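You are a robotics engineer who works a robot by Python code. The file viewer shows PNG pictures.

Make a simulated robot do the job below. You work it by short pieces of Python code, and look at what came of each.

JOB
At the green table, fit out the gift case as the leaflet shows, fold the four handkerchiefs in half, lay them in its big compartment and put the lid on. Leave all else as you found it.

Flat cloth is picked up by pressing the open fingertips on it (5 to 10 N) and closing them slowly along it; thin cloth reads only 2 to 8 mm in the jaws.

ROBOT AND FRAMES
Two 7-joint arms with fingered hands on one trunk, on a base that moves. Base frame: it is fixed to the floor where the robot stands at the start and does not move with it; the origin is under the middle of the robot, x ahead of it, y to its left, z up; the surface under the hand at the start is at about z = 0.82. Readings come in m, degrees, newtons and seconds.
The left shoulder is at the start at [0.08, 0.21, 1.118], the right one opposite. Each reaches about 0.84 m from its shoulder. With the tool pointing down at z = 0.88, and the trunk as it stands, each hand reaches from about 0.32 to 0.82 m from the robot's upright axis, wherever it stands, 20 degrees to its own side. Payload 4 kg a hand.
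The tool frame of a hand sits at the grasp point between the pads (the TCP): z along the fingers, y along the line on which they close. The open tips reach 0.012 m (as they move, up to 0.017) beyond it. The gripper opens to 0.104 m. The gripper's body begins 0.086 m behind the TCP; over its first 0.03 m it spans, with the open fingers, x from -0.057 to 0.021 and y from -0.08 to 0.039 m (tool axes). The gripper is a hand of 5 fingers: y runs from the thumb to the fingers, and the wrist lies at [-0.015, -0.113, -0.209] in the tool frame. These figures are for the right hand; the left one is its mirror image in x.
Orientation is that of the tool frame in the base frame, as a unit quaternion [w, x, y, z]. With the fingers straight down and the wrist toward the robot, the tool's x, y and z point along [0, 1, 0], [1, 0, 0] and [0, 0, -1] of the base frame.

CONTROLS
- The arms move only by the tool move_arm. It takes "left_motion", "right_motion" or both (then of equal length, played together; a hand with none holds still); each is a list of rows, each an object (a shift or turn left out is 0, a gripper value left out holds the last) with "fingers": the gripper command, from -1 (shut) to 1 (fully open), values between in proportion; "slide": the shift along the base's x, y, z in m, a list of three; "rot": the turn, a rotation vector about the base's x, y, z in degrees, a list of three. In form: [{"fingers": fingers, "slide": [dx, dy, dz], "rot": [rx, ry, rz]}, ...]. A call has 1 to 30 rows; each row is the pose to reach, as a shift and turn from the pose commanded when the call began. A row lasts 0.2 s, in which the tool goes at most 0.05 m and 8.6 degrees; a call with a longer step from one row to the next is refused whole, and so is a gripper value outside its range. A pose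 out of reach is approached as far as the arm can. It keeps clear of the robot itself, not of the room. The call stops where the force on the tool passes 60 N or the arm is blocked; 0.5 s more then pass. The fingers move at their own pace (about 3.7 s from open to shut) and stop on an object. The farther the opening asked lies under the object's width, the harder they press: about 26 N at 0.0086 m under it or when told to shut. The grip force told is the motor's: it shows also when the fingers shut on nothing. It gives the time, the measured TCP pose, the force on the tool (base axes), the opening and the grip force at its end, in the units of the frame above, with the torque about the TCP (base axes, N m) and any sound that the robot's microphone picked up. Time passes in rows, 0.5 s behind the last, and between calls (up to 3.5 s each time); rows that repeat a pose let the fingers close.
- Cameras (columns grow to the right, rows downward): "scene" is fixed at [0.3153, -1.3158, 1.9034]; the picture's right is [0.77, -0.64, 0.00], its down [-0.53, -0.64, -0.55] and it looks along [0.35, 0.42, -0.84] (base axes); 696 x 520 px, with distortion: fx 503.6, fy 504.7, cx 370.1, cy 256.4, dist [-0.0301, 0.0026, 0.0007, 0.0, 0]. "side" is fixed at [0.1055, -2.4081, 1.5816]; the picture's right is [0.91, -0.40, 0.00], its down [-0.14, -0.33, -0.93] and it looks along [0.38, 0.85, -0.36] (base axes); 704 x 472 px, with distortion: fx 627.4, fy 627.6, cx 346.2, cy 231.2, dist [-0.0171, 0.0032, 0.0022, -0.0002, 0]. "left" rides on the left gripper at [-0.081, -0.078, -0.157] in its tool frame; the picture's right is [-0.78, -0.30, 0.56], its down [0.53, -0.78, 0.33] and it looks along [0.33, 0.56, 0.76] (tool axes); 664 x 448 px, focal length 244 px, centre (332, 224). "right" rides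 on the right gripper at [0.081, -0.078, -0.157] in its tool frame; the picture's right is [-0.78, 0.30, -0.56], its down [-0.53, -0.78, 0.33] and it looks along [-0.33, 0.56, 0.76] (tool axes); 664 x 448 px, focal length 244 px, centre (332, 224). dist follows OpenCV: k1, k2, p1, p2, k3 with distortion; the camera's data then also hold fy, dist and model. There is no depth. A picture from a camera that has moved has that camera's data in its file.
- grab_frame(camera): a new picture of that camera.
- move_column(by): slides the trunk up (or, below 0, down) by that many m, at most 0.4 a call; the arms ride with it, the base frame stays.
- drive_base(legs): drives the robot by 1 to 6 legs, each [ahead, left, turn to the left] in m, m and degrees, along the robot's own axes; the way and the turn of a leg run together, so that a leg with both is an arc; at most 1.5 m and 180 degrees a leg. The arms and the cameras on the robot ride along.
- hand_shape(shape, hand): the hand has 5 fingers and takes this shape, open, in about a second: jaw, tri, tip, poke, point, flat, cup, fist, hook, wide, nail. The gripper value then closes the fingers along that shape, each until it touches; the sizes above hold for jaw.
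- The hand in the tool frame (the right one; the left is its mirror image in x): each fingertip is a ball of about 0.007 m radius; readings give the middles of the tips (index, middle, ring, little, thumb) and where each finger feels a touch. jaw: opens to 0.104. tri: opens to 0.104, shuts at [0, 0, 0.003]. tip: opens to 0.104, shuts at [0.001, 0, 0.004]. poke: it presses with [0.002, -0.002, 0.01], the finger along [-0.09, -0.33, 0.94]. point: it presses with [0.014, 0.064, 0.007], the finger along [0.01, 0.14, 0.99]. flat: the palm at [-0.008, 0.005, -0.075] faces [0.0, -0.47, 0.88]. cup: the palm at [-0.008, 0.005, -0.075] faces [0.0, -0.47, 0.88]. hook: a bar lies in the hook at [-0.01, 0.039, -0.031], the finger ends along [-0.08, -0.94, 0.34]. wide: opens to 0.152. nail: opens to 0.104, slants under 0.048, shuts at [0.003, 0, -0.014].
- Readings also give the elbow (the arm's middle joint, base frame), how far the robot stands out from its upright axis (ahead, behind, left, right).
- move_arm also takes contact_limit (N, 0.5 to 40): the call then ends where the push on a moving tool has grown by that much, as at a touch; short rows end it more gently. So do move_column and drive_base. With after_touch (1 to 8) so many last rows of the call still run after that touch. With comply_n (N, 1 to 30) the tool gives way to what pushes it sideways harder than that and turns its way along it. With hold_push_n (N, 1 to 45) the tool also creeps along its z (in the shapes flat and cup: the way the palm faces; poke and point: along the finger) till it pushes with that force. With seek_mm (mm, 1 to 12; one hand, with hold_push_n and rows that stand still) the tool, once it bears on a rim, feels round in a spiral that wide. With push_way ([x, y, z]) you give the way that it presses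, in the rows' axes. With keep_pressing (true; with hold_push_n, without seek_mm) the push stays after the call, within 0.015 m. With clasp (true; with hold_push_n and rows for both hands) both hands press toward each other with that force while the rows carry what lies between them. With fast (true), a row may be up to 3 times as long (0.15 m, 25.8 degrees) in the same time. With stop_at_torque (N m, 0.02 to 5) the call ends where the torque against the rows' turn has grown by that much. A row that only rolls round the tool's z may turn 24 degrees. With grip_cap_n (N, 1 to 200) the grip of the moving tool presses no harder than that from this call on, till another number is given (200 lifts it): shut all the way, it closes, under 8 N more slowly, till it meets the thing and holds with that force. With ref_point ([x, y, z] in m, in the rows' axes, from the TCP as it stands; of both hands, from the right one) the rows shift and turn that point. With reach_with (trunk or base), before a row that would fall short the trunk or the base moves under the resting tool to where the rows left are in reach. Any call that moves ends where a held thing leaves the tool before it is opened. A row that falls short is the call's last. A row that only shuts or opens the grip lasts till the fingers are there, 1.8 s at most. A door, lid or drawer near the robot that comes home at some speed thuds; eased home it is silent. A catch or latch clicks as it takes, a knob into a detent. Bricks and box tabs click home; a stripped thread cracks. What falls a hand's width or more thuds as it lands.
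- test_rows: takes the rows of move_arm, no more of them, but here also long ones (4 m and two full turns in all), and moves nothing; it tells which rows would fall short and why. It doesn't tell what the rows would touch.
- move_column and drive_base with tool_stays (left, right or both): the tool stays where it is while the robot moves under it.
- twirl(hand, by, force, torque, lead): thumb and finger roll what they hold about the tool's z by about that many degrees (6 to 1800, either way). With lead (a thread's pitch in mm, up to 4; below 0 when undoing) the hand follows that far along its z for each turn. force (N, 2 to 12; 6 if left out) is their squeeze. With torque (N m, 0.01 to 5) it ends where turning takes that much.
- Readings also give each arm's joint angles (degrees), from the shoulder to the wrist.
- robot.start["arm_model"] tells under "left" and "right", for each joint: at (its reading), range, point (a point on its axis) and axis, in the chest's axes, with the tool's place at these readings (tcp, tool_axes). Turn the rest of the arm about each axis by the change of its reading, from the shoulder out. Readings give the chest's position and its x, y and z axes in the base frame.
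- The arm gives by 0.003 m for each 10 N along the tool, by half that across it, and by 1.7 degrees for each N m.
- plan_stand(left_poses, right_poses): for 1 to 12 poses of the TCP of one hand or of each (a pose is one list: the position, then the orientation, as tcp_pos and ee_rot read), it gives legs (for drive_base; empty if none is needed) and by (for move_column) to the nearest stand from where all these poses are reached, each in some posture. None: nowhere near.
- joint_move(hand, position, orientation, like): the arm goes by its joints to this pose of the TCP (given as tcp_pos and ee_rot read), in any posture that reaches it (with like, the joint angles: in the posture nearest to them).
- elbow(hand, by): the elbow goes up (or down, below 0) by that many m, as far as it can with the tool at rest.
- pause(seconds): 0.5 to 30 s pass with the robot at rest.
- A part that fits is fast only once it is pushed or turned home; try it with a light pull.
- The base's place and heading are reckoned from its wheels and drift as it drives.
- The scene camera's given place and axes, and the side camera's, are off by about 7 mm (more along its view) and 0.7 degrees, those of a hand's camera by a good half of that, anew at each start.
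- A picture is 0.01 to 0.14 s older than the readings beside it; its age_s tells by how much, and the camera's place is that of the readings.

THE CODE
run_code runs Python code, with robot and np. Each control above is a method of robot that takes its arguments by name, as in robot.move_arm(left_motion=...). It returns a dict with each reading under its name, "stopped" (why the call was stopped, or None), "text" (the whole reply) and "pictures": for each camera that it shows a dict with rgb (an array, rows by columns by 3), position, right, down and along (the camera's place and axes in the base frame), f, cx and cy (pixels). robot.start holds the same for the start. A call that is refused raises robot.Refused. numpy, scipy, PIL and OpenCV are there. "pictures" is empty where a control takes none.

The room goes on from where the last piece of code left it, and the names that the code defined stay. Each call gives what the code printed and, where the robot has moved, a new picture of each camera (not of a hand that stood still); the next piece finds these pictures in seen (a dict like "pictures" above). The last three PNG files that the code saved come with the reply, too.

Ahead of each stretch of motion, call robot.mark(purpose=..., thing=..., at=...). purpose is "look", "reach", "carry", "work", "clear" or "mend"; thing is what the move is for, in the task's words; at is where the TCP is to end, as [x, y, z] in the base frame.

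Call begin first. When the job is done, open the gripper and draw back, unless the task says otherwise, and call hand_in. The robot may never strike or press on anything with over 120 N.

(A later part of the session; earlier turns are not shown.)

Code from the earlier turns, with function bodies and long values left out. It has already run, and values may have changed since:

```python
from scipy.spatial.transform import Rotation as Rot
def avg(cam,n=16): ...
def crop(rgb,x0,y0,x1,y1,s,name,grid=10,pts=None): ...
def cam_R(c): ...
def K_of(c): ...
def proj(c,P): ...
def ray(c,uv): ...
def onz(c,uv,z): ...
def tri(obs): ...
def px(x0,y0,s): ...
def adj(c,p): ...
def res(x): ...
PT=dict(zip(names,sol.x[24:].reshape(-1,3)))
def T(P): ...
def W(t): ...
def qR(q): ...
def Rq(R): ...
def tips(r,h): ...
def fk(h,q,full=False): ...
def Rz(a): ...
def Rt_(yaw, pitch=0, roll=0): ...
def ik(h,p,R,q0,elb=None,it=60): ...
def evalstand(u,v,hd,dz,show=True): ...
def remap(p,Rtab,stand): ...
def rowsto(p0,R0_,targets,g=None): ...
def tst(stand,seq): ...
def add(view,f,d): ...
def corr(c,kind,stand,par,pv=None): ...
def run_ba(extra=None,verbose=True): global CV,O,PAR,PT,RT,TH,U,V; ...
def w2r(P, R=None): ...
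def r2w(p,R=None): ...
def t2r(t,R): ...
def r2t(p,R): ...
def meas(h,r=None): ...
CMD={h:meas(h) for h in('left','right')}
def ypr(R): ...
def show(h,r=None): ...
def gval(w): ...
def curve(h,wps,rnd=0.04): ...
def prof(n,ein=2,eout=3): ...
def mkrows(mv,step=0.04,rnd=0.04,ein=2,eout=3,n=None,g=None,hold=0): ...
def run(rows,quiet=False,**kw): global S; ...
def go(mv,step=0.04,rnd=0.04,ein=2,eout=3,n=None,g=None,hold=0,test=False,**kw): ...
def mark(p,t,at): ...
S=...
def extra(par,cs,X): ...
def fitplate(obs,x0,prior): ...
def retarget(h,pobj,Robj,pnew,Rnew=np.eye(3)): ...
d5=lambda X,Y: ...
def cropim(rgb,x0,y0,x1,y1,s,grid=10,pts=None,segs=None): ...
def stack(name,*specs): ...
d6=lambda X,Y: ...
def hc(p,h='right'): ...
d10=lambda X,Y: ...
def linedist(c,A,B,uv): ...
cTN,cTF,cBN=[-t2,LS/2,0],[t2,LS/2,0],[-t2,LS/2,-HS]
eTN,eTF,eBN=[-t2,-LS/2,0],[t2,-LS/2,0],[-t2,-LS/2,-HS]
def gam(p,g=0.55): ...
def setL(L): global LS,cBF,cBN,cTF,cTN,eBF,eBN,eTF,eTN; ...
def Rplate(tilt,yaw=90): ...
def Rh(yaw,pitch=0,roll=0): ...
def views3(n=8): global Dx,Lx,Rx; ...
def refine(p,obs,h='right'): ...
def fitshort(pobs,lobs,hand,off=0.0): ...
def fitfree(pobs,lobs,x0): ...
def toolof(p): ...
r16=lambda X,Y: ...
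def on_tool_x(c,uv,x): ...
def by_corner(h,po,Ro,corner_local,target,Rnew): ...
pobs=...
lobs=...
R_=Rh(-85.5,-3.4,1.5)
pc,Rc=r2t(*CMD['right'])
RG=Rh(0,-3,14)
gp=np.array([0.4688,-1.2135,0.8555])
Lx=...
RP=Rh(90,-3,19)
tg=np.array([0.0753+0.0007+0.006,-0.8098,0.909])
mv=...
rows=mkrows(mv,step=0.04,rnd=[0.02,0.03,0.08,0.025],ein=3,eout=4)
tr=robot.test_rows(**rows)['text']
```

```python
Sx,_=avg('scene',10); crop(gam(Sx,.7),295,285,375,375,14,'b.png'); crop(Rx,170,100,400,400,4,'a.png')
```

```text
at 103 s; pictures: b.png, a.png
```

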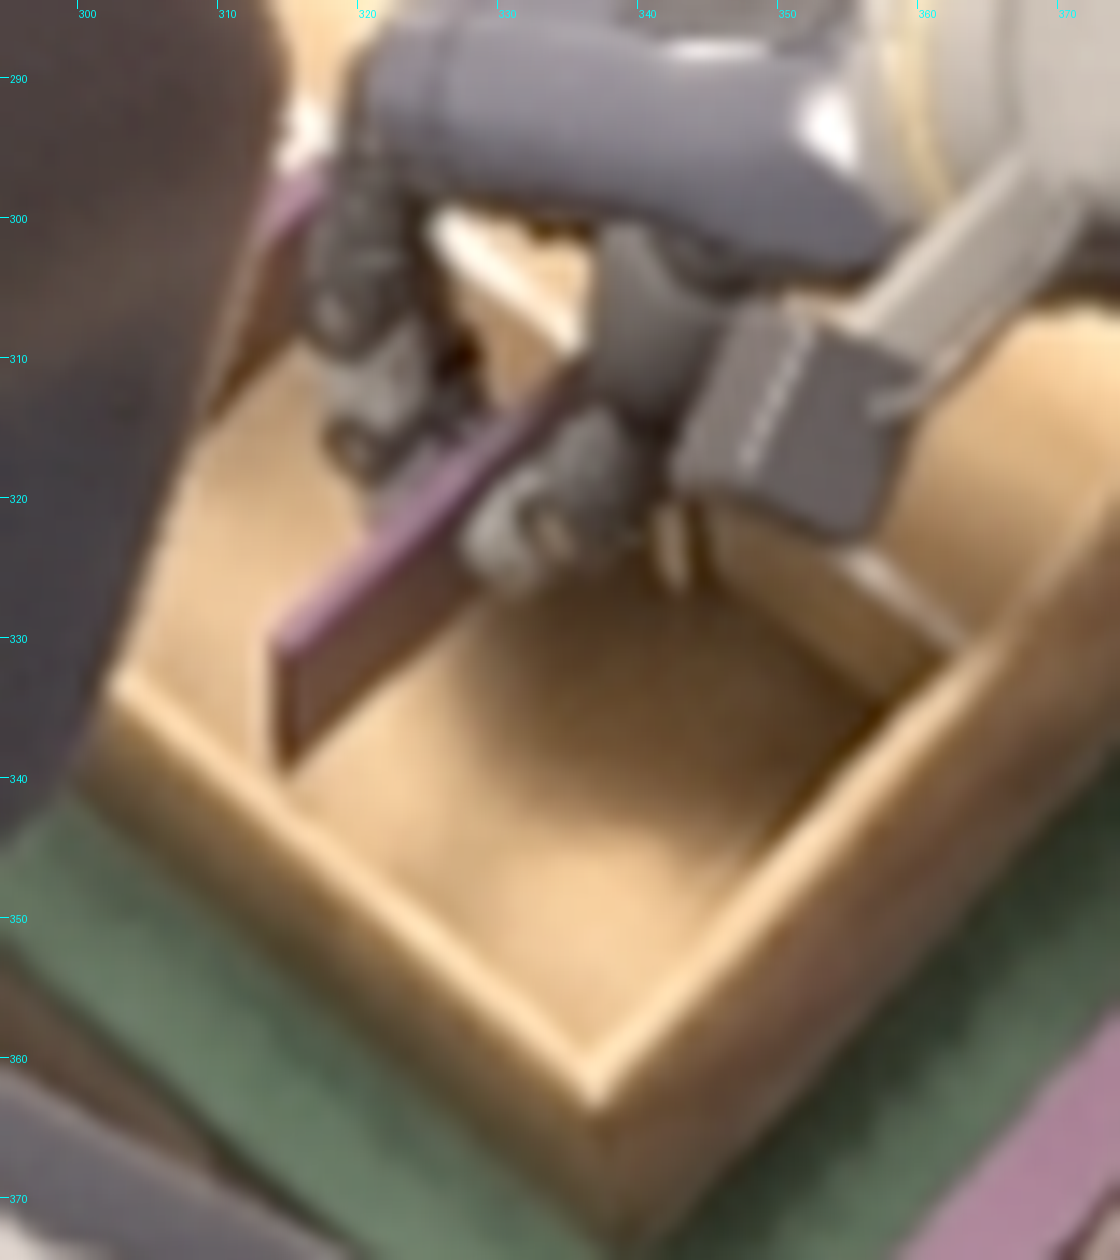

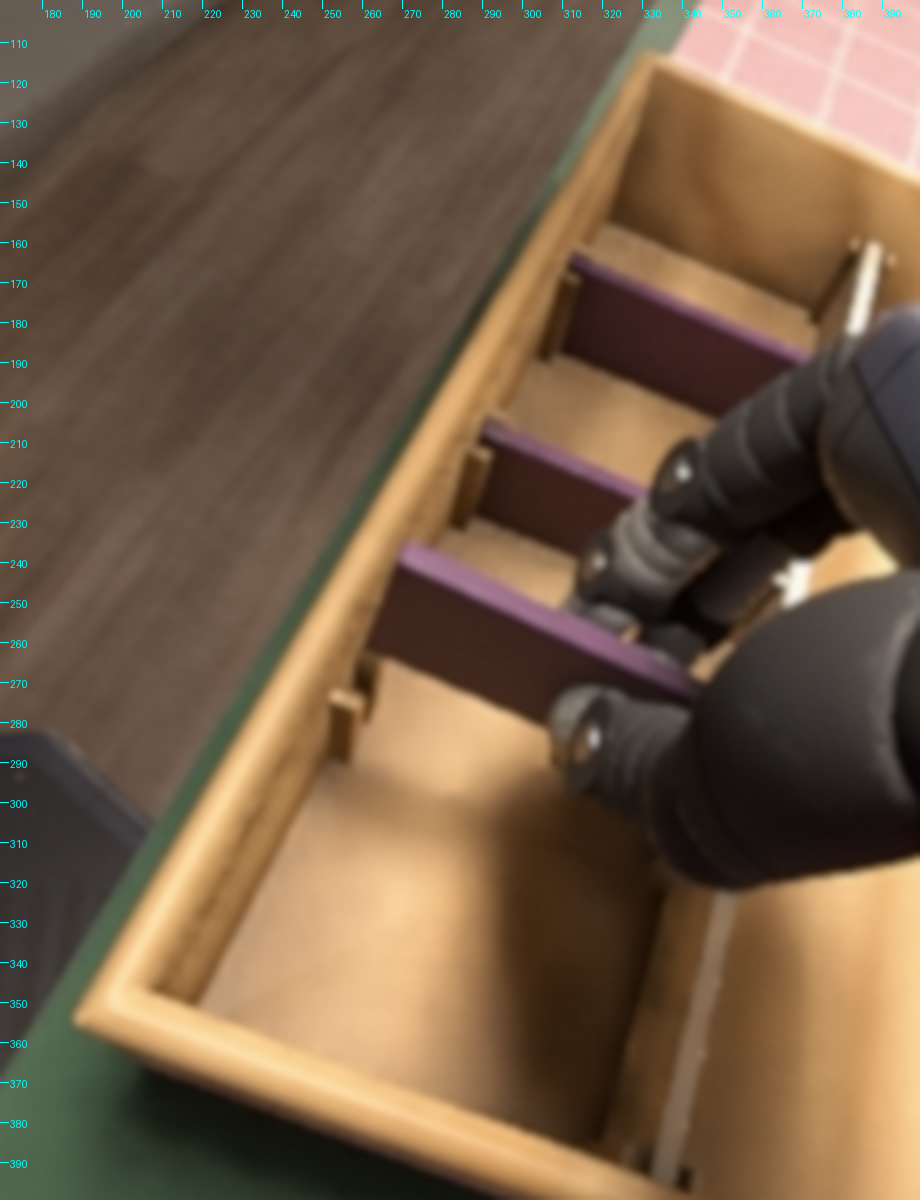

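```python
a22=px(220,180,8); a4=px(170,100,4); asx=px(295,285,14)
print(list(PT.keys()))
cr=refine(Rx,[('n4',a22(555,265)),('n6',a22(292,758)),('case_nl',a4(650,50)),('case_nr',a4(72,1018))])
cs=CV['scene']
cT=(cTN+cTF)/2; eT=(eTN+eTF)/2; cB=(cBN+cBF)/2; eB=(eBN+eBF)/2
pobs=[(cr,cTN,a22(395,478),.5),(cr,cTF,a22(418,437),.5),(cr,cBN,a22(333,660),.5),(cs,cT,asx(283,645),.6),(cs,cBN,asx(288,780),.6)]
lobs=[(cr,cBN,eBN,a22(690,817),.4),(cr,cTF,eTF,a22(720,583),.4),(cr,cTN,eTN,a22(960,752),.4),(cs,cT,eT,asx(500,432),.5),(cs,cBN,eBN,asx(480,603),.5)]
ph,Rhh=r2t(*meas('right'))
po,Ro=fitfree(pobs,lobs,np.r_[ph+[0,0,0.015],90,0,5])
po2,Ro2=fitshort(pobs,lobs,(ph,Rhh),0.0)
for uv in [(1035,1145),(1075,1145),(983,1355),(1030,1355)]: print(T(onz(cr,a22(*uv),0.869)))
print(cTN,cTF,cBN,eBN)
```

```text
['case_nl', 'case_fl', 'case_fr', 'case_nr', 'lid_nl', 'lid_fl', 'lid_fr', 'lid_nr', 'knob', 'tab_nr', 'tab_nl', 'tab_fl', 'w_nl', 'w_fl', 'w_fr', 'w_nr', 'p_nl', 'p_fl', 'p_nr', 'b_nl', 'b_fl', 'b_fr', 'b_nr', 'y_nl', 'v_nl', 'v_fl', 'v_fr', 'v_nr', 'o_nl', 'o_fl', 'o_fr', 'o_nr', 'k_nl', 'k_fl', 'k_fr', 'k_nr', 't_nl', 't_fl', 't_fr', 't_nr', 'long_r', 'long_l', 's1_l', 's2_r', 's3_l', 's3_r', 'tray_nl', 'tray_nr', 'rib1', 'rib2', 'floor_fl', 'y_fl', 'leaf_tl', 'leaf_tr', 'leaf_br', 'stand_fr', 'stand_nl', 'p_fr', 'y_nr', 'floor_nr', 'n1', 'n2', 'n3', 'n4', 'rib3', 'rib4', 'lr2', 'lr3', 'lr4', 'floor_nl']
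Traceback (most recent call last):
  File "code67", line 3, in <module>
    cr=refine(Rx,[('n4',a22(555,265)),('n6',a22(292,758)),('case_nl',a4(650,50)),('case_nr',a4(72,1018))])
  File "code48", line 5, in refine
    so=least_squares(f,np.zeros(6),x_scale=sg); print('refine',so.x[:3],np.degrees(so.x[3:]),(f(np.zeros(6))[6:]*.5).round(1),(so.fun[6:]*.5).round(1)); return adj(c0,so.x)
  File "code48", line 4, in <lambda>
    f=lambda x:np.r_[x/sg,np.concatenate([(proj(adj(c0,x),PT[k] if isinstance(k,str) else W(k))[0]-uv)/.5 for k,uv in obs])]
                                                          ~~^^^
KeyError: 'n6'
at 103 s; pictures: none, as the robot has not moved
```

```python
cr=refine(Rx,[('n4',a22(555,265)),('case_nl',a4(650,50)),('case_nr',a4(72,1018))])
for k in ['n1','n2','n3','n4','rib3','rib4','lr2','lr3','lr4']: print(k,T(PT[k]))
print('n6',T(onz(cr,a22(292,758),0.869)))
cs=CV['scene']
cT=(cTN+cTF)/2; eT=(eTN+eTF)/2; cB=(cBN+cBF)/2; eB=(eBN+eBF)/2
pobs=[(cr,cTN,a22(395,478),.5),(cr,cTF,a22(418,437),.5),(cr,cBN,a22(333,660),.5),(cs,cT,asx(283,645),.6),(cs,cBN,asx(288,780),.6)]
lobs=[(cr,cBN,eBN,a22(690,817),.4),(cr,cTF,eTF,a22(720,583),.4),(cr,cTN,eTN,a22(960,752),.4),(cs,cT,eT,asx(500,432),.5),(cs,cBN,eBN,asx(480,603),.5)]
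ph,Rhh=r2t(*meas('right'))
po,Ro=fitfree(pobs,lobs,np.r_[ph+[0,0,0.015],90,0,5])
po2,Ro2=fitshort(pobs,lobs,(ph,Rhh),0.0)
for uv in [(1035,1145),(1075,1145),(983,1355),(1030,1355)]: print(T(onz(cr,a22(*uv),0.869)))
print(cTN,cTF,cBN,eBN)
crop(Rx,220,180,380,360,8,'a.png',grid=20)
```

```text
refine [-0.0002 -0.0005  0.0004] [0.0076 0.0268 0.1024] [-0.3 -0.3 -1.1 -0.7 -1.4  0.8] [ 0.4 -0.1 -0.5 -0.3 -0.1  0.2]
n1 [ 0.032  -0.6553  0.8694]
n2 [ 0.0322 -0.6693  0.8704]
n3 [ 0.032  -0.7287  0.8685]
n4 [ 0.0319 -0.743   0.8677]
rib3 [ 0.1167 -0.8786  0.8666]
rib4 [ 0.1305 -0.8789  0.8671]
lr2 [ 0.1182 -0.668   0.8669]
lr3 [ 0.1176 -0.7283  0.8711]
lr4 [ 0.1176 -0.7423  0.8688]
n6 [ 0.0317 -0.8176  0.869 ]
Traceback (most recent call last):
  File "code68", line 5, in <module>
    cT=(cTN+cTF)/2; eT=(eTN+eTF)/2; cB=(cBN+cBF)/2; eB=(eBN+eBF)/2
       ~~~~~~~~~^~
TypeError: unsupported operand type(s) for /: 'list' and 'int'
at 103 s; pictures: none, as the robot has not moved
```

```python
cTN,cTF,cBN,cBF,eTN,eTF,eBN,eBF=[np.array(a,float) for a in (cTN,cTF,cBN,cBF,eTN,eTF,eBN,eBF)]
cT=(cTN+cTF)/2; eT=(eTN+eTF)/2; cB=(cBN+cBF)/2; eB=(eBN+eBF)/2
pobs=[(cr,cTN,a22(395,478),.5),(cr,cTF,a22(418,437),.5),(cr,cBN,a22(333,660),.5),(cs,cT,asx(283,645),.6),(cs,cBN,asx(288,780),.6)]
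lobs=[(cr,cBN,eBN,a22(690,817),.4),(cr,cTF,eTF,a22(720,583),.4),(cr,cTN,eTN,a22(960,752),.4),(cs,cT,eT,asx(500,432),.5),(cs,cBN,eBN,asx(480,603),.5)]
ph,Rhh=r2t(*meas('right'))
po,Ro=fitfree(pobs,lobs,np.r_[ph+[0,0,0.015],90,0,5])
po2,Ro2=fitshort(pobs,lobs,(ph,Rhh),0.0)
for uv in [(1035,1145),(1075,1145),(983,1355),(1030,1355)]: print(T(onz(cr,a22(*uv),0.869)))
print(cTN,cTF,cBN,eBN)
crop(Rx,220,180,380,360,8,'a.png',grid=20)
```

```text
fit [ 0.0812 -0.8116  0.9241 89.3279 -1.6874  4.879 ] 
 sd [0.0004 0.0011 0.002  0.4713 0.5468 0.6267] 
 res [-0.5  1.2  0.3 -0.1  0.1 -0.9 -0.8  0.1  0.2 -0.2 -0.8  0.8  0.3 -0.7  0.3]
cTN [ 0.0365 -0.8137  0.9279]
cTF [ 0.0365 -0.8087  0.928 ]
cBN [ 0.0329 -0.8124  0.886 ]
cBF [ 0.033  -0.8074  0.8862]
eTN [ 0.1259 -0.8145  0.9202]
eTF [ 0.126  -0.8095  0.9204]
eBN [ 0.1224 -0.8132  0.8784]
eBF [ 0.1224 -0.8082  0.8785]
fit [ 0.0809 -0.8103  0.9217 89.3955 -1.298   4.9298] 
 sd [0.0003 0.0006 0.001  0.474  0.4768 0.6352] 
 res [-0.2  1.2  0.4  0.1  0.1 -0.9 -1.6  0.4 -0.3  0.2 -0.8  0.6  0.4 -0.4  0.4  0.6 -0.3 -0.5]
 bottom ends [array([ 0.0326, -0.8089,  0.8837]), array([ 0.1221, -0.8097,  0.876 ])]
[ 0.1213 -0.8264  0.869 ]
[ 0.1256 -0.8248  0.869 ]
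[ 0.1211 -0.8478  0.869 ]
[ 0.1259 -0.8462  0.869 ]
[-0.0025  0.0449  0.    ] [0.0025 0.0449 0.    ] [-0.0025  0.0449 -0.042 ] [-0.0025 -0.0449 -0.042 ]
at 103 s; pictures: a.png
```

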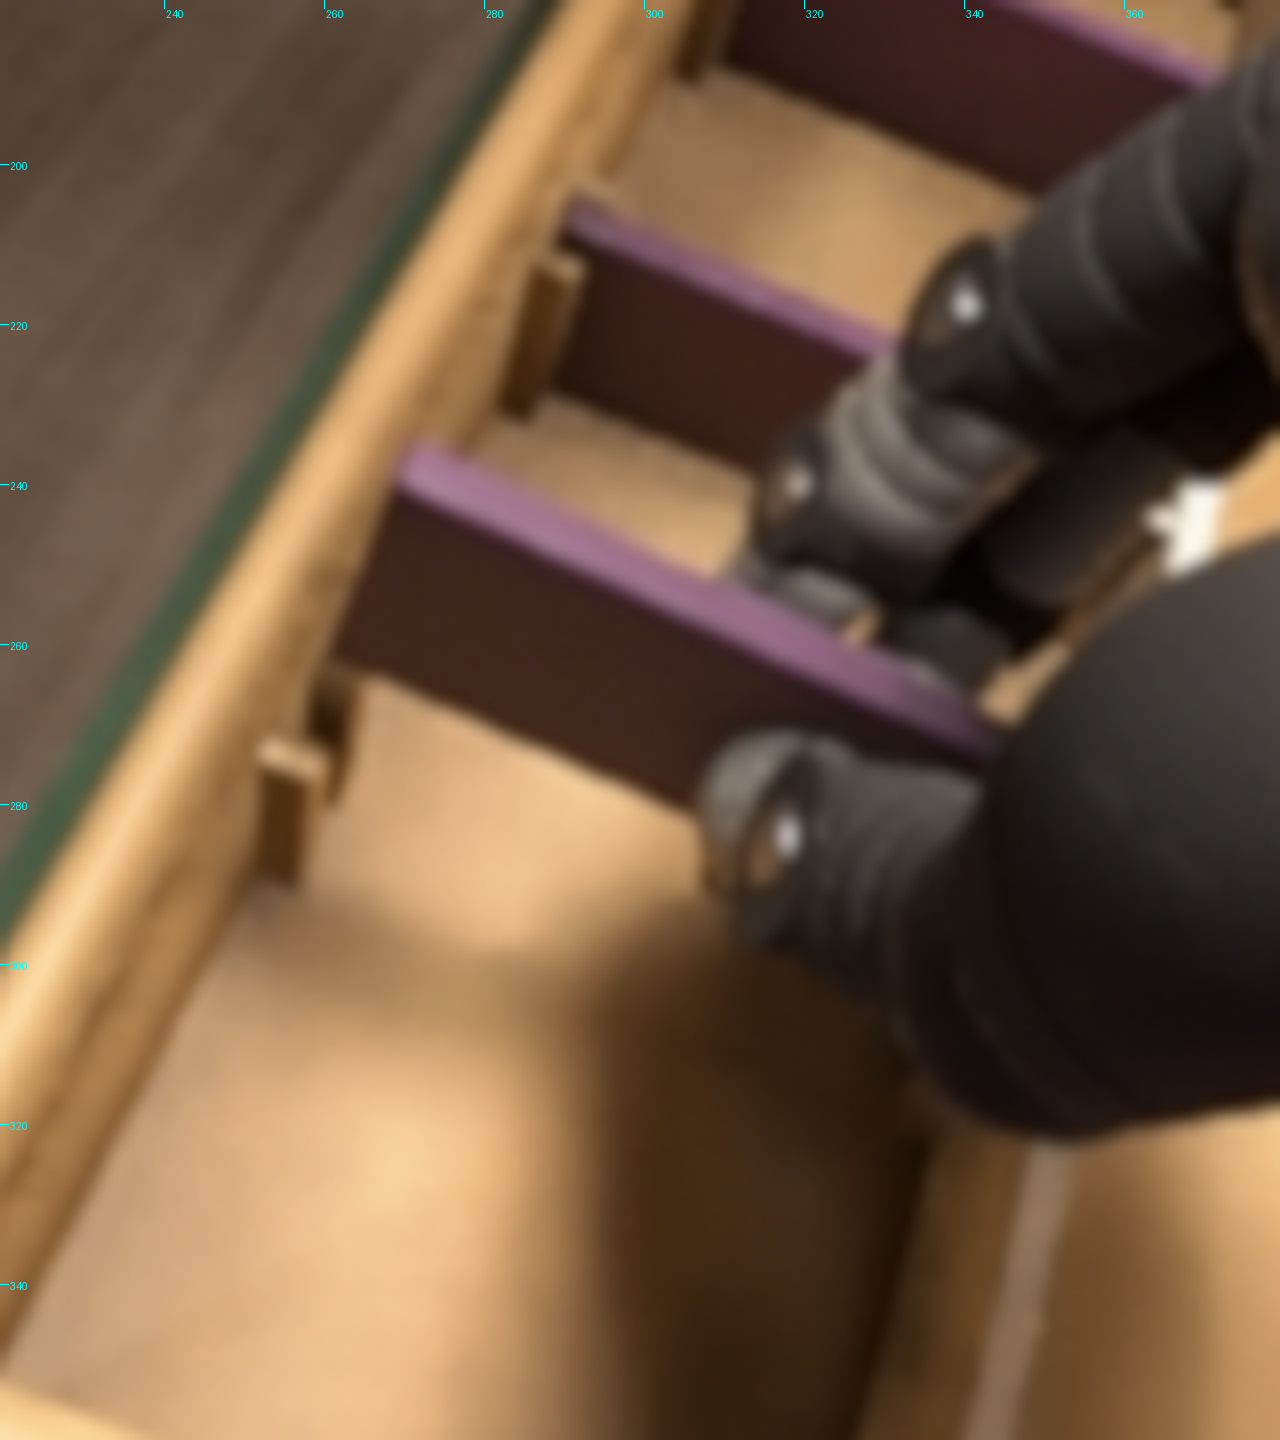

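```python
pa=(po+po2)/2; Ra=Rot.from_matrix([Ro,Ro2]).mean().as_matrix()
w1=by_corner('right',pa,Ra,cB,[0.0305,-0.8102,0.885],Rplate(6.5))
w2=by_corner('right',pa,Ra,cB,[0.0305,-0.8102,0.8725],Rplate(6.5))
print(w1[0],ypr(w1[1]),w2[0])
mark('carry','short divider',w2[0])
r=go({'right':[w1,w2]},step=0.006,rnd=0.002,ein=1,eout=2,contact_limit=10)
Rx,_=avg('right',8); Sx,_=avg('scene',8)
crop(Rx,220,180,380,360,8,'a.png',grid=20); crop(Sx,295,285,375,365,14,'b.png')
```

```text
[ 0.0804 -0.8094  0.9077] [90.5955 -1.5245 20.6128] [ 0.0804 -0.8094  0.8952]
right tcp [ 0.0796 -0.8093  0.8951] yaw,aboutV,aboutU [90.49 -1.36 21.06] cmd [ 0.0804 -0.8094  0.8952] [90.6  -1.52 20.61] F [-1.1 -0.6  0.6] M [ 0.2  -0.32 -0.01] w 0.0013 grip 11.8
t 104.6 rows 6 stopped: None ['right_touch: [[0.0094, 0.0017, 0.0025], [-0.0091, 0.0013, 0.0048], -, -, [0.0005, -0.004, 0.0029]]', "right joints allow a turn about the tool's z of: [100.0, -170.0]"]
at 105 s; pictures: scene, right, side, a.png, b.png
```

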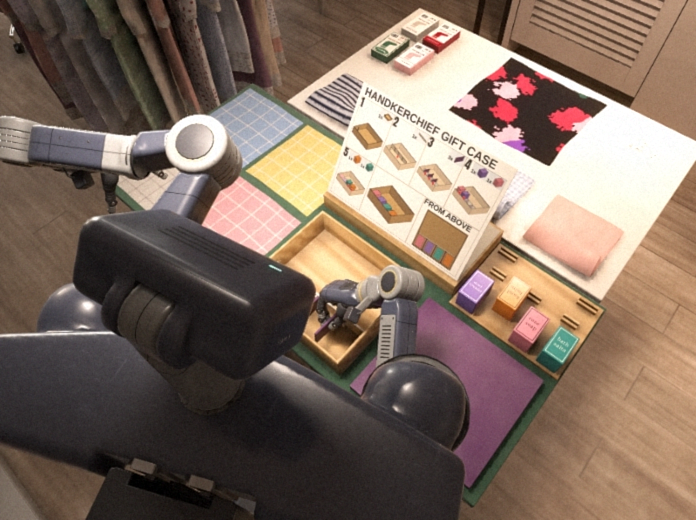

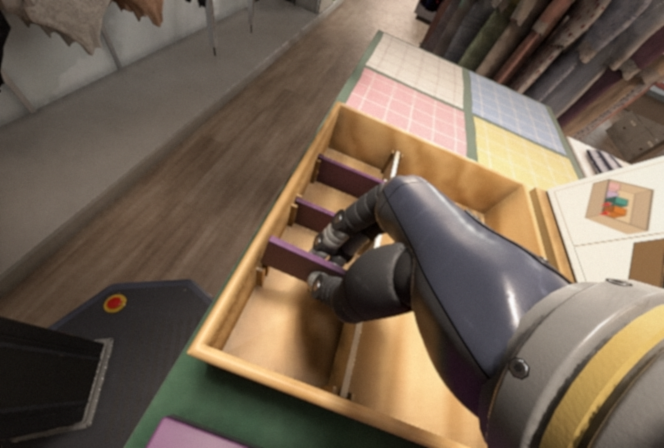

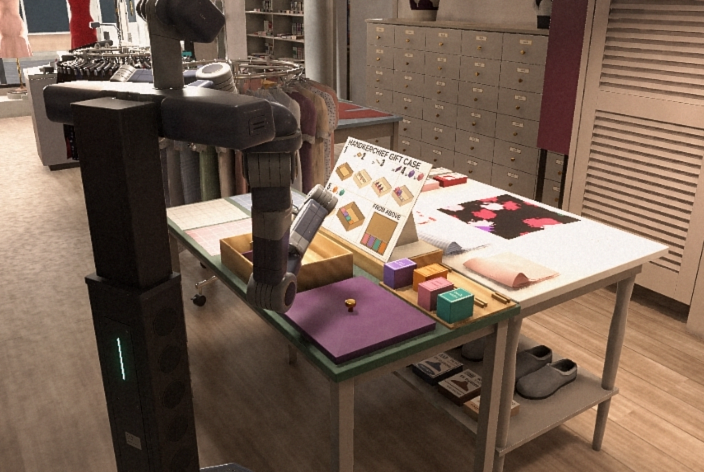

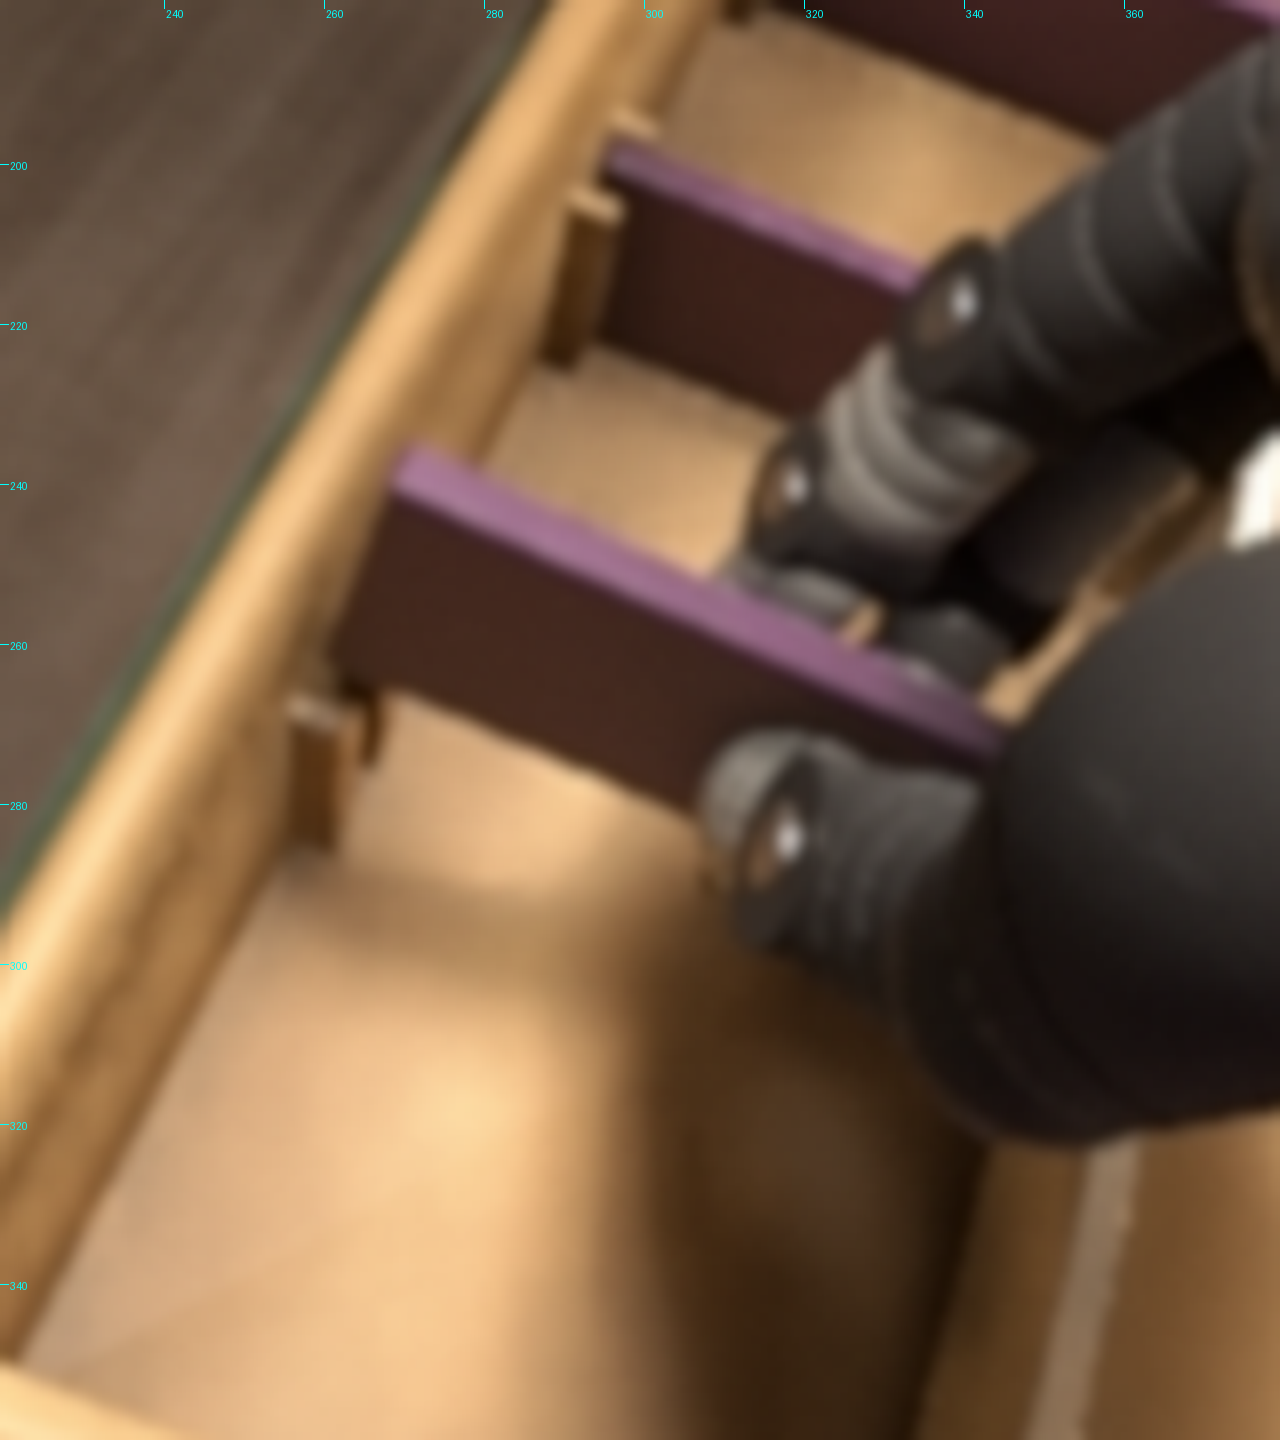

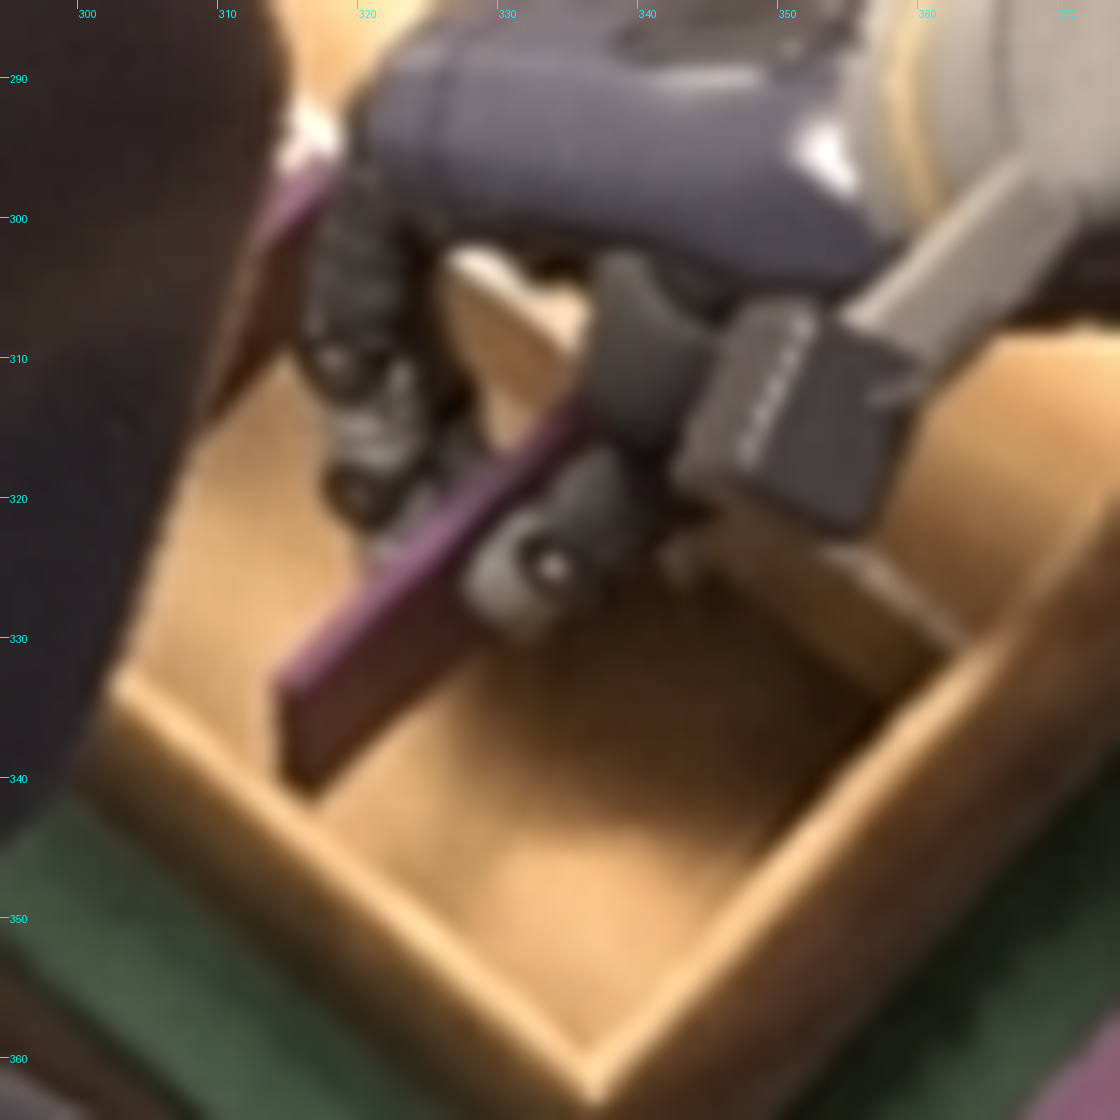

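```python
pcur=np.array([0.0305,-0.8102,0.8725])-Rplate(6.5)@cB
w3=by_corner('right',pcur,Rplate(6.5),cB,[0.0306,-0.8102,0.862],Rplate(0.8))
w4=by_corner('right',pcur,Rplate(6.5),cB,[0.0306,-0.8102,0.846],Rplate(0))
print(w3[0],ypr(w3[1]),w4[0])
mark('carry','short divider',w4[0])
r=go({'right':[w3,w4]},step=0.012,rnd=0.003,ein=1,eout=2,contact_limit=10)
Rx,_=avg('right',8); Sx,_=avg('scene',8)
stack('a.png',(Rx,220,180,380,340,6),(Sx,295,285,375,365,10))
```

```text
[ 0.078  -0.8094  0.8895] [90.744  -1.4579 14.9112] [ 0.0776 -0.8094  0.8742]
right tcp [ 0.0772 -0.8095  0.8743] yaw,aboutV,aboutU [90.63 -1.07 14.9 ] cmd [ 0.0776 -0.8094  0.8742] [90.76 -1.45 14.11] F [-1.2  2.   0.9] M [-0.21 -0.22 -0.22] w 0.0013 grip 12.7
t 106.4 rows 6 stopped: None ['right_touch: [[0.009, 0.0015, 0.004], [-0.009, 0.0007, 0.004], -, -, [0.0001, -0.0035, 0.0027]]', "right joints allow a turn about the tool's z of: [110.0, -170.0]"]
at 106 s; pictures: scene, right, side, a.png
```

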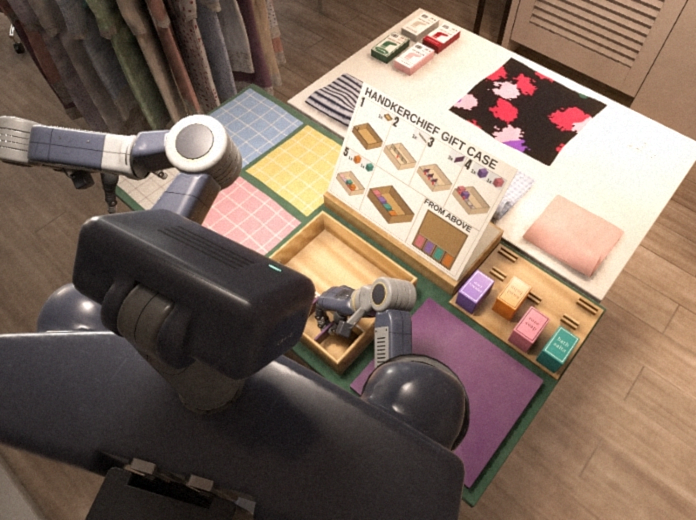

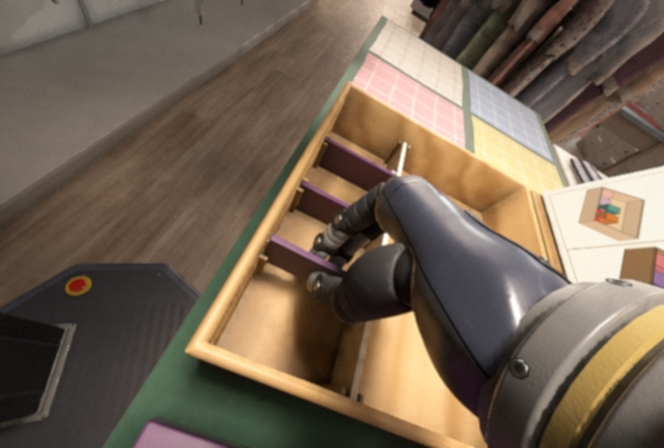

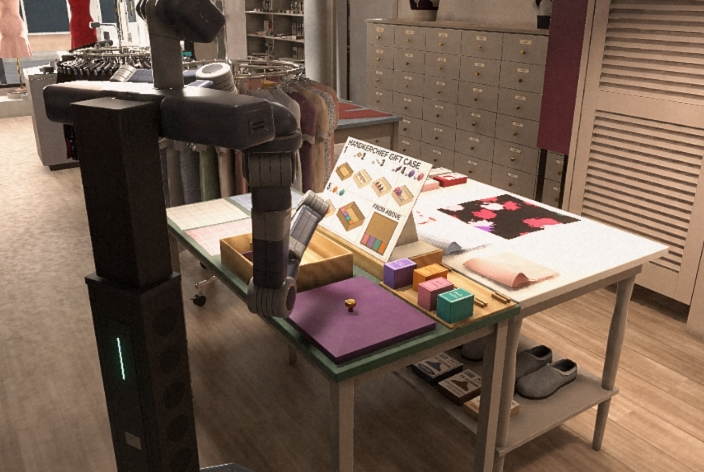

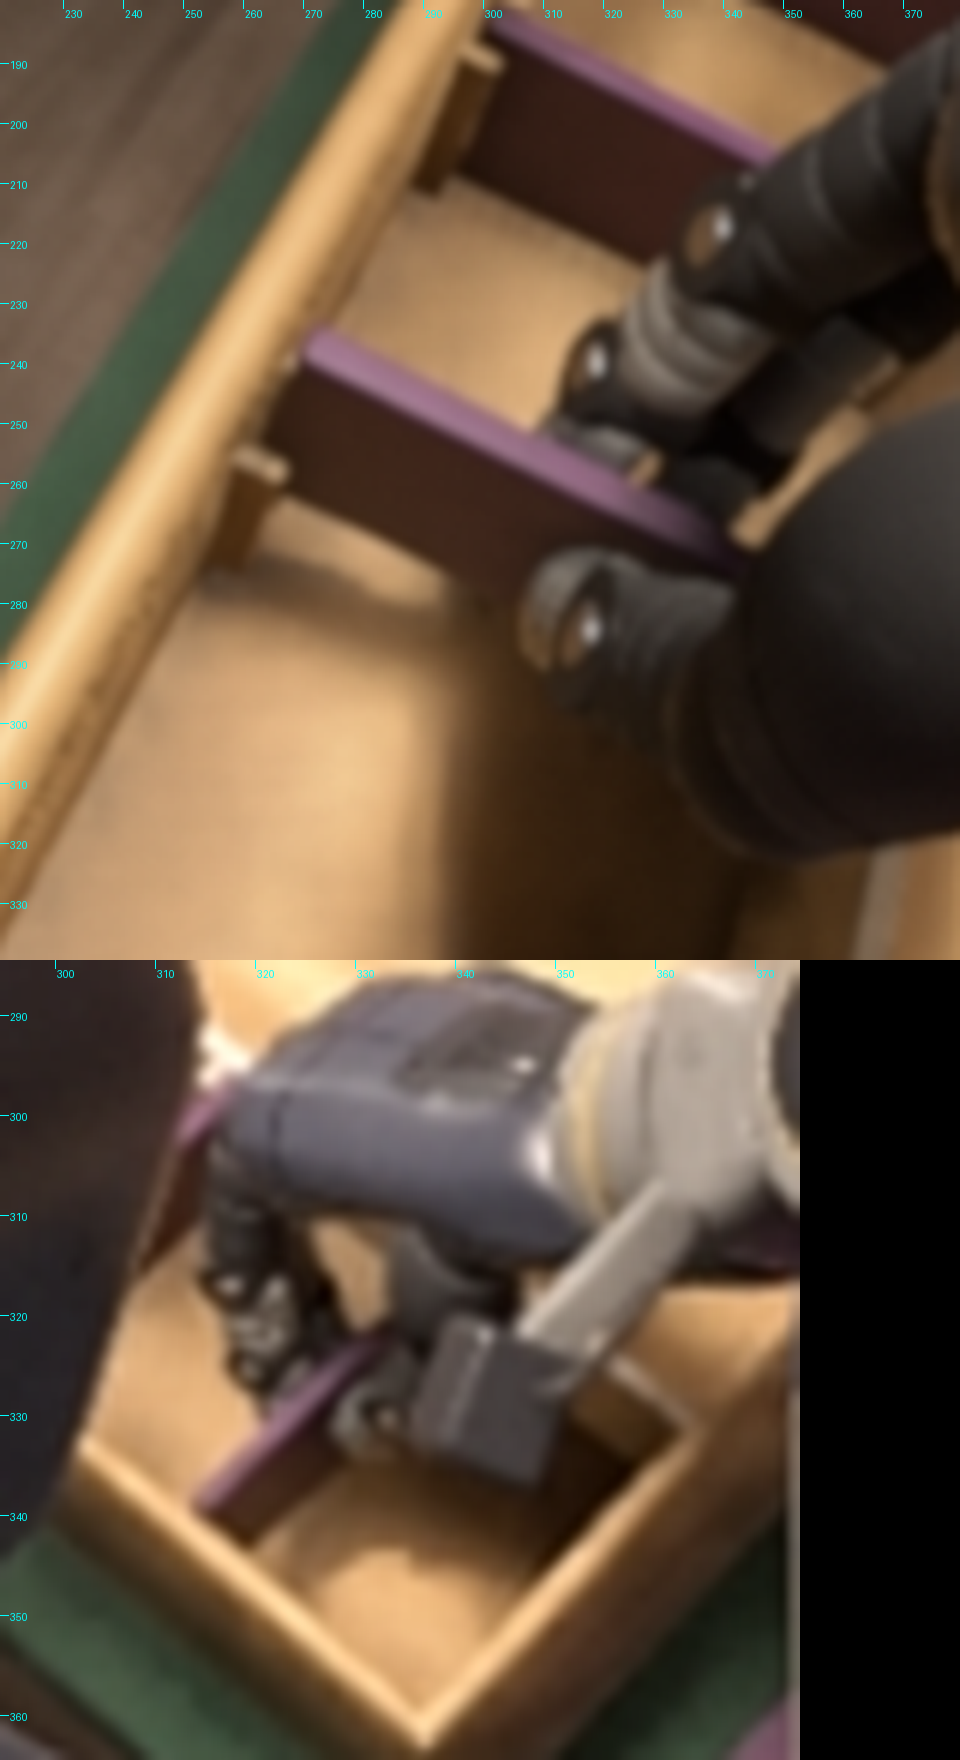

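```python
pc,Rc=r2t(*CMD['right'])
mark('carry','short divider',[0.0780,-0.8095,0.8545])
r=go({'right':[([0.0780,-0.8095,0.8545],Rc)]},step=0.008,ein=1,eout=2,contact_limit=10)
Rx,_=avg('right',8); Sx,_=avg('scene',8)
stack('a.png',(Rx,220,140,380,320,6),(Sx,295,285,375,365,8))
```

```text
right tcp [ 0.077  -0.8095  0.8545] yaw,aboutV,aboutU [90.63 -1.07 14.9 ] cmd [ 0.078  -0.8095  0.8545] [90.76 -1.45 14.11] F [-0.   2.8  1. ] M [-0.08  0.28  0.27] w 0.0021 grip 11.9
t 107.8 rows 4 stopped: None ['right_touch: [[0.0087, 0.0023, 0.0021], [-0.0095, 0.0007, 0.0036], -, -, [-0.0002, -0.0037, 0.0018]]', "right joints allow a turn about the tool's z of: [240.0, -170.0]"]
at 108 s; pictures: scene, right, side, a.png
```

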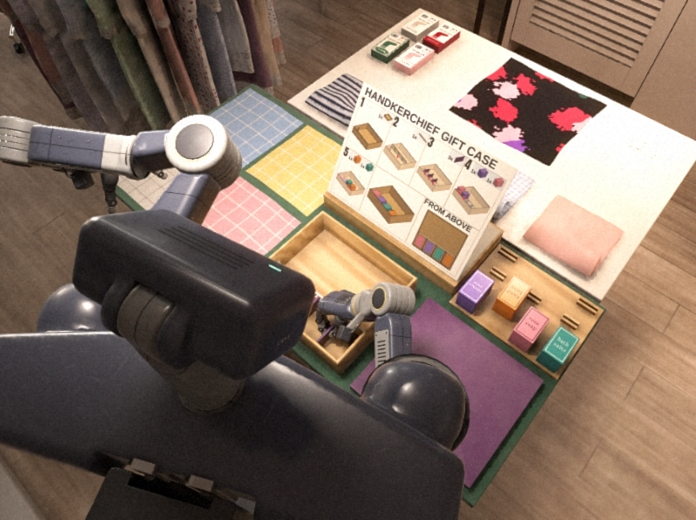

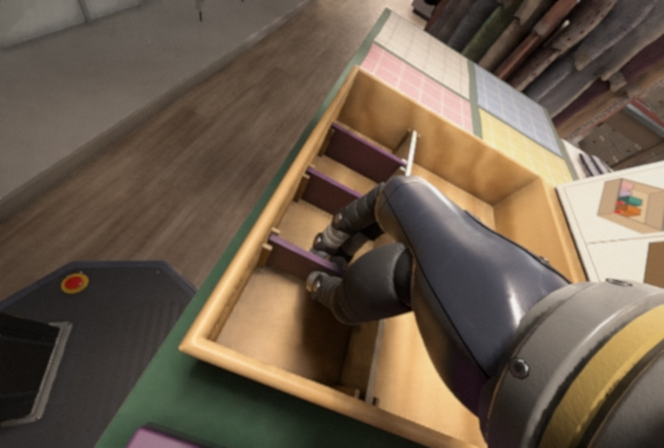

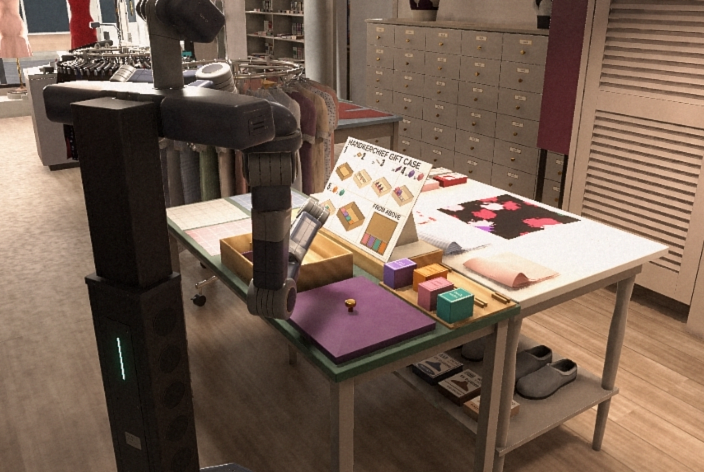

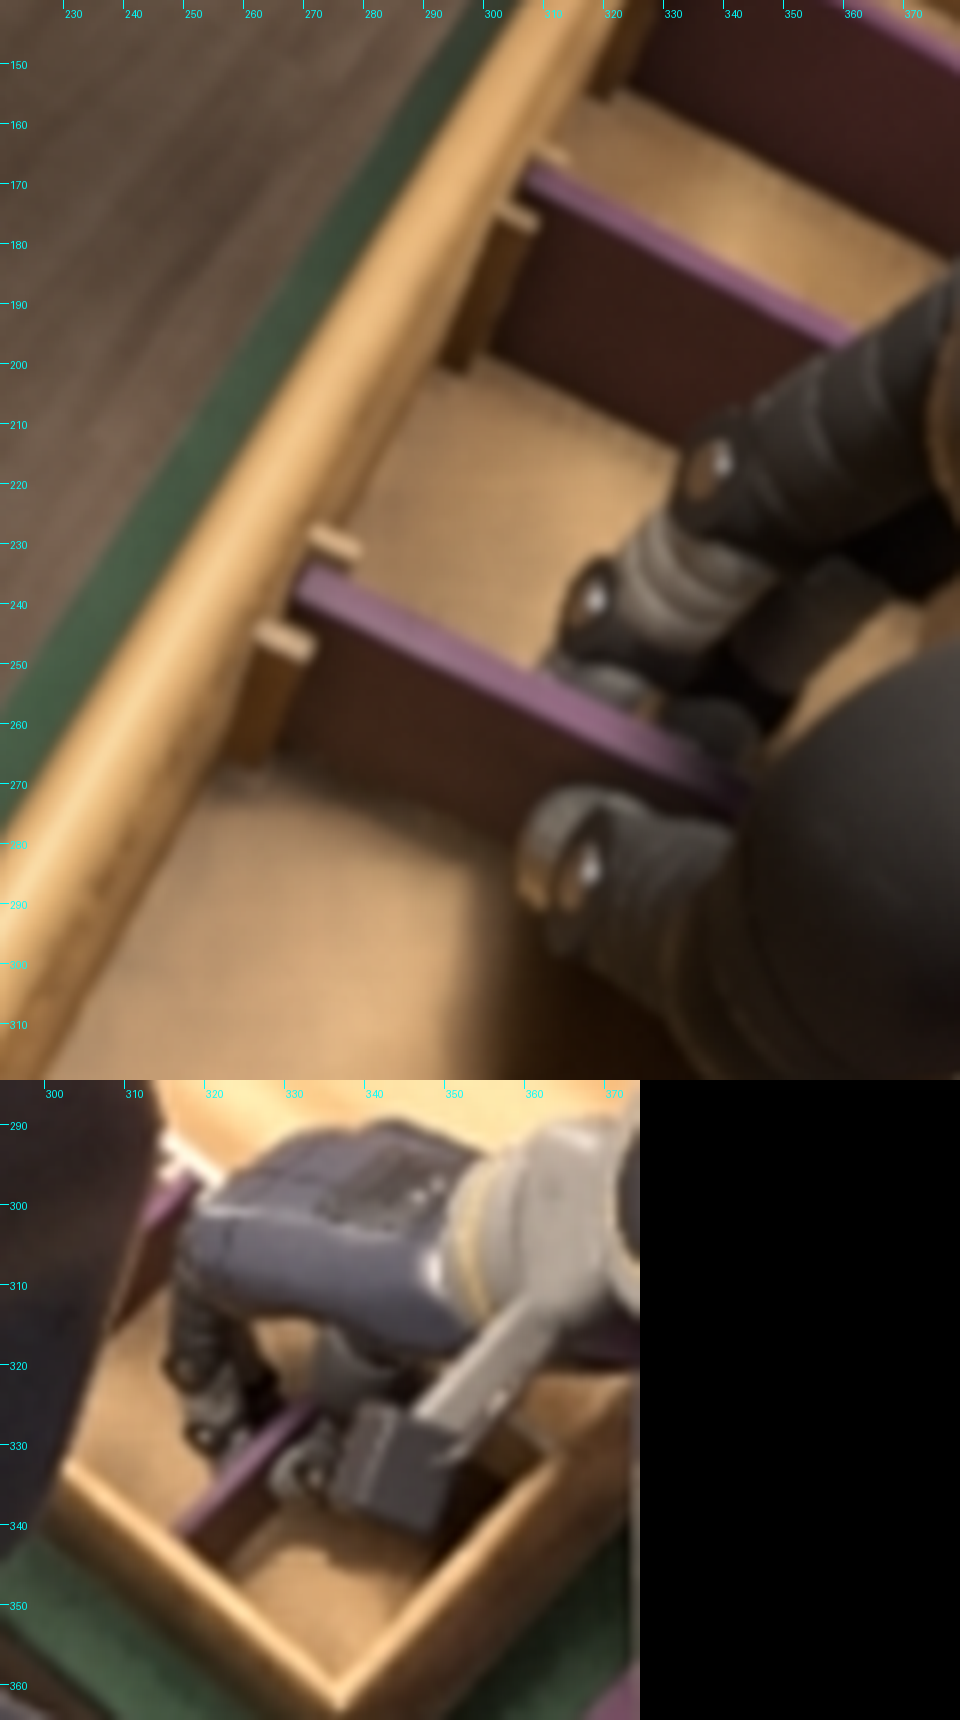

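```python
print(np.array(S['right_fingertips']), S['right_joint_angles'] if 'right_joint_angles' in S else [k for k in S if 'joint' in k])
print([k for k in S.keys()])
pc,Rc=r2t(*CMD['right'])
Rp=Rh(90,-6,5)
wp=[([0.078,-0.8095,0.925],Rc),([0.16,-0.93,0.965],Rh(90,-4,10)),([0.374,-1.151,0.955],Rp)]
go({'right':wp},test=True)
for k in ['v','o','k','t']:
    print(k,[T(PT[k+'_'+c]).round(4) for c in('nl','fl','fr','nr')])
for k in ['leaf_tr','leaf_br','stand_fr','stand_nl','tray_nl','tray_nr']: print(k,T(PT[k]))
```

```text
[[ 0.0093  0.0058  0.0044]
 [-0.0088  0.0057  0.0043]
 [-0.0256 -0.0048 -0.0648]
 [-0.0369 -0.0065 -0.0701]
 [-0.0004 -0.0089  0.0019]] ['left_joint angles', 'right_joint angles', "right joints allow a turn about the tool's z of"]
['stopped', 'text', 'time', 'left_tcp_pos', 'left_ee_rot', 'left_contact_force', 'left_ft_torque', 'left_gripper_width', 'left_grip_force', 'left_shape', 'left_fingertips', 'left_joint angles', 'left_elbow', 'right_tcp_pos', 'right_ee_rot', 'right_contact_force', 'right_ft_torque', 'right_gripper_width', 'right_grip_force', 'right_shape', 'right_fingertips', 'right_touch', 'right_joint angles', 'right_elbow', "right joints allow a turn about the tool's z of", 'trunk travel left (down, up)', 'robot x, y, heading', 'stands out', 'chest position', 'chest axes', 'pictures']
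16 ['every row is in reach', 'right fingertips at the last pose, as now bent (base frame): [[0.878, -1.181, 0.952], [0.896, -1.178, 0.95], [0.921, -1.19, 1.016], [0.933, -1.191, 1.02], [0.889, -1.194, 0.952]]']
v [array([ 0.336 , -0.9769,  0.8874]), array([ 0.4134, -0.9771,  0.8874]), array([ 0.412 , -1.026 ,  0.8876]), array([ 0.3352, -1.0256,  0.8876])]
o [array([ 0.3829, -1.0511,  0.8875]), array([ 0.4599, -1.0545,  0.8875]), array([ 0.4581, -1.1042,  0.8875]), array([ 0.3807, -1.1009,  0.8875])]
k [array([ 0.3349, -1.1257,  0.8875]), array([ 0.4129, -1.1246,  0.8875]), array([ 0.4128, -1.1741,  0.8876]), array([ 0.3348, -1.1744,  0.8876])]
t [array([ 0.3361, -1.1997,  0.8877]), array([ 0.4119, -1.1994,  0.8877]), array([ 0.4121, -1.248 ,  0.8876]), array([ 0.3362, -1.248 ,  0.8874])]
leaf_tr [ 0.513  -0.9558  1.1355]
leaf_br [ 0.3606 -0.9557  0.8771]
stand_fr [ 0.5633 -0.9598  0.8682]
stand_nl [ 0.3508 -0.5313  0.8654]
tray_nl [ 0.329  -0.964   0.8263]
tray_nr [ 0.3306 -1.2594  0.8251]
at 108 s; pictures: scene, side
```

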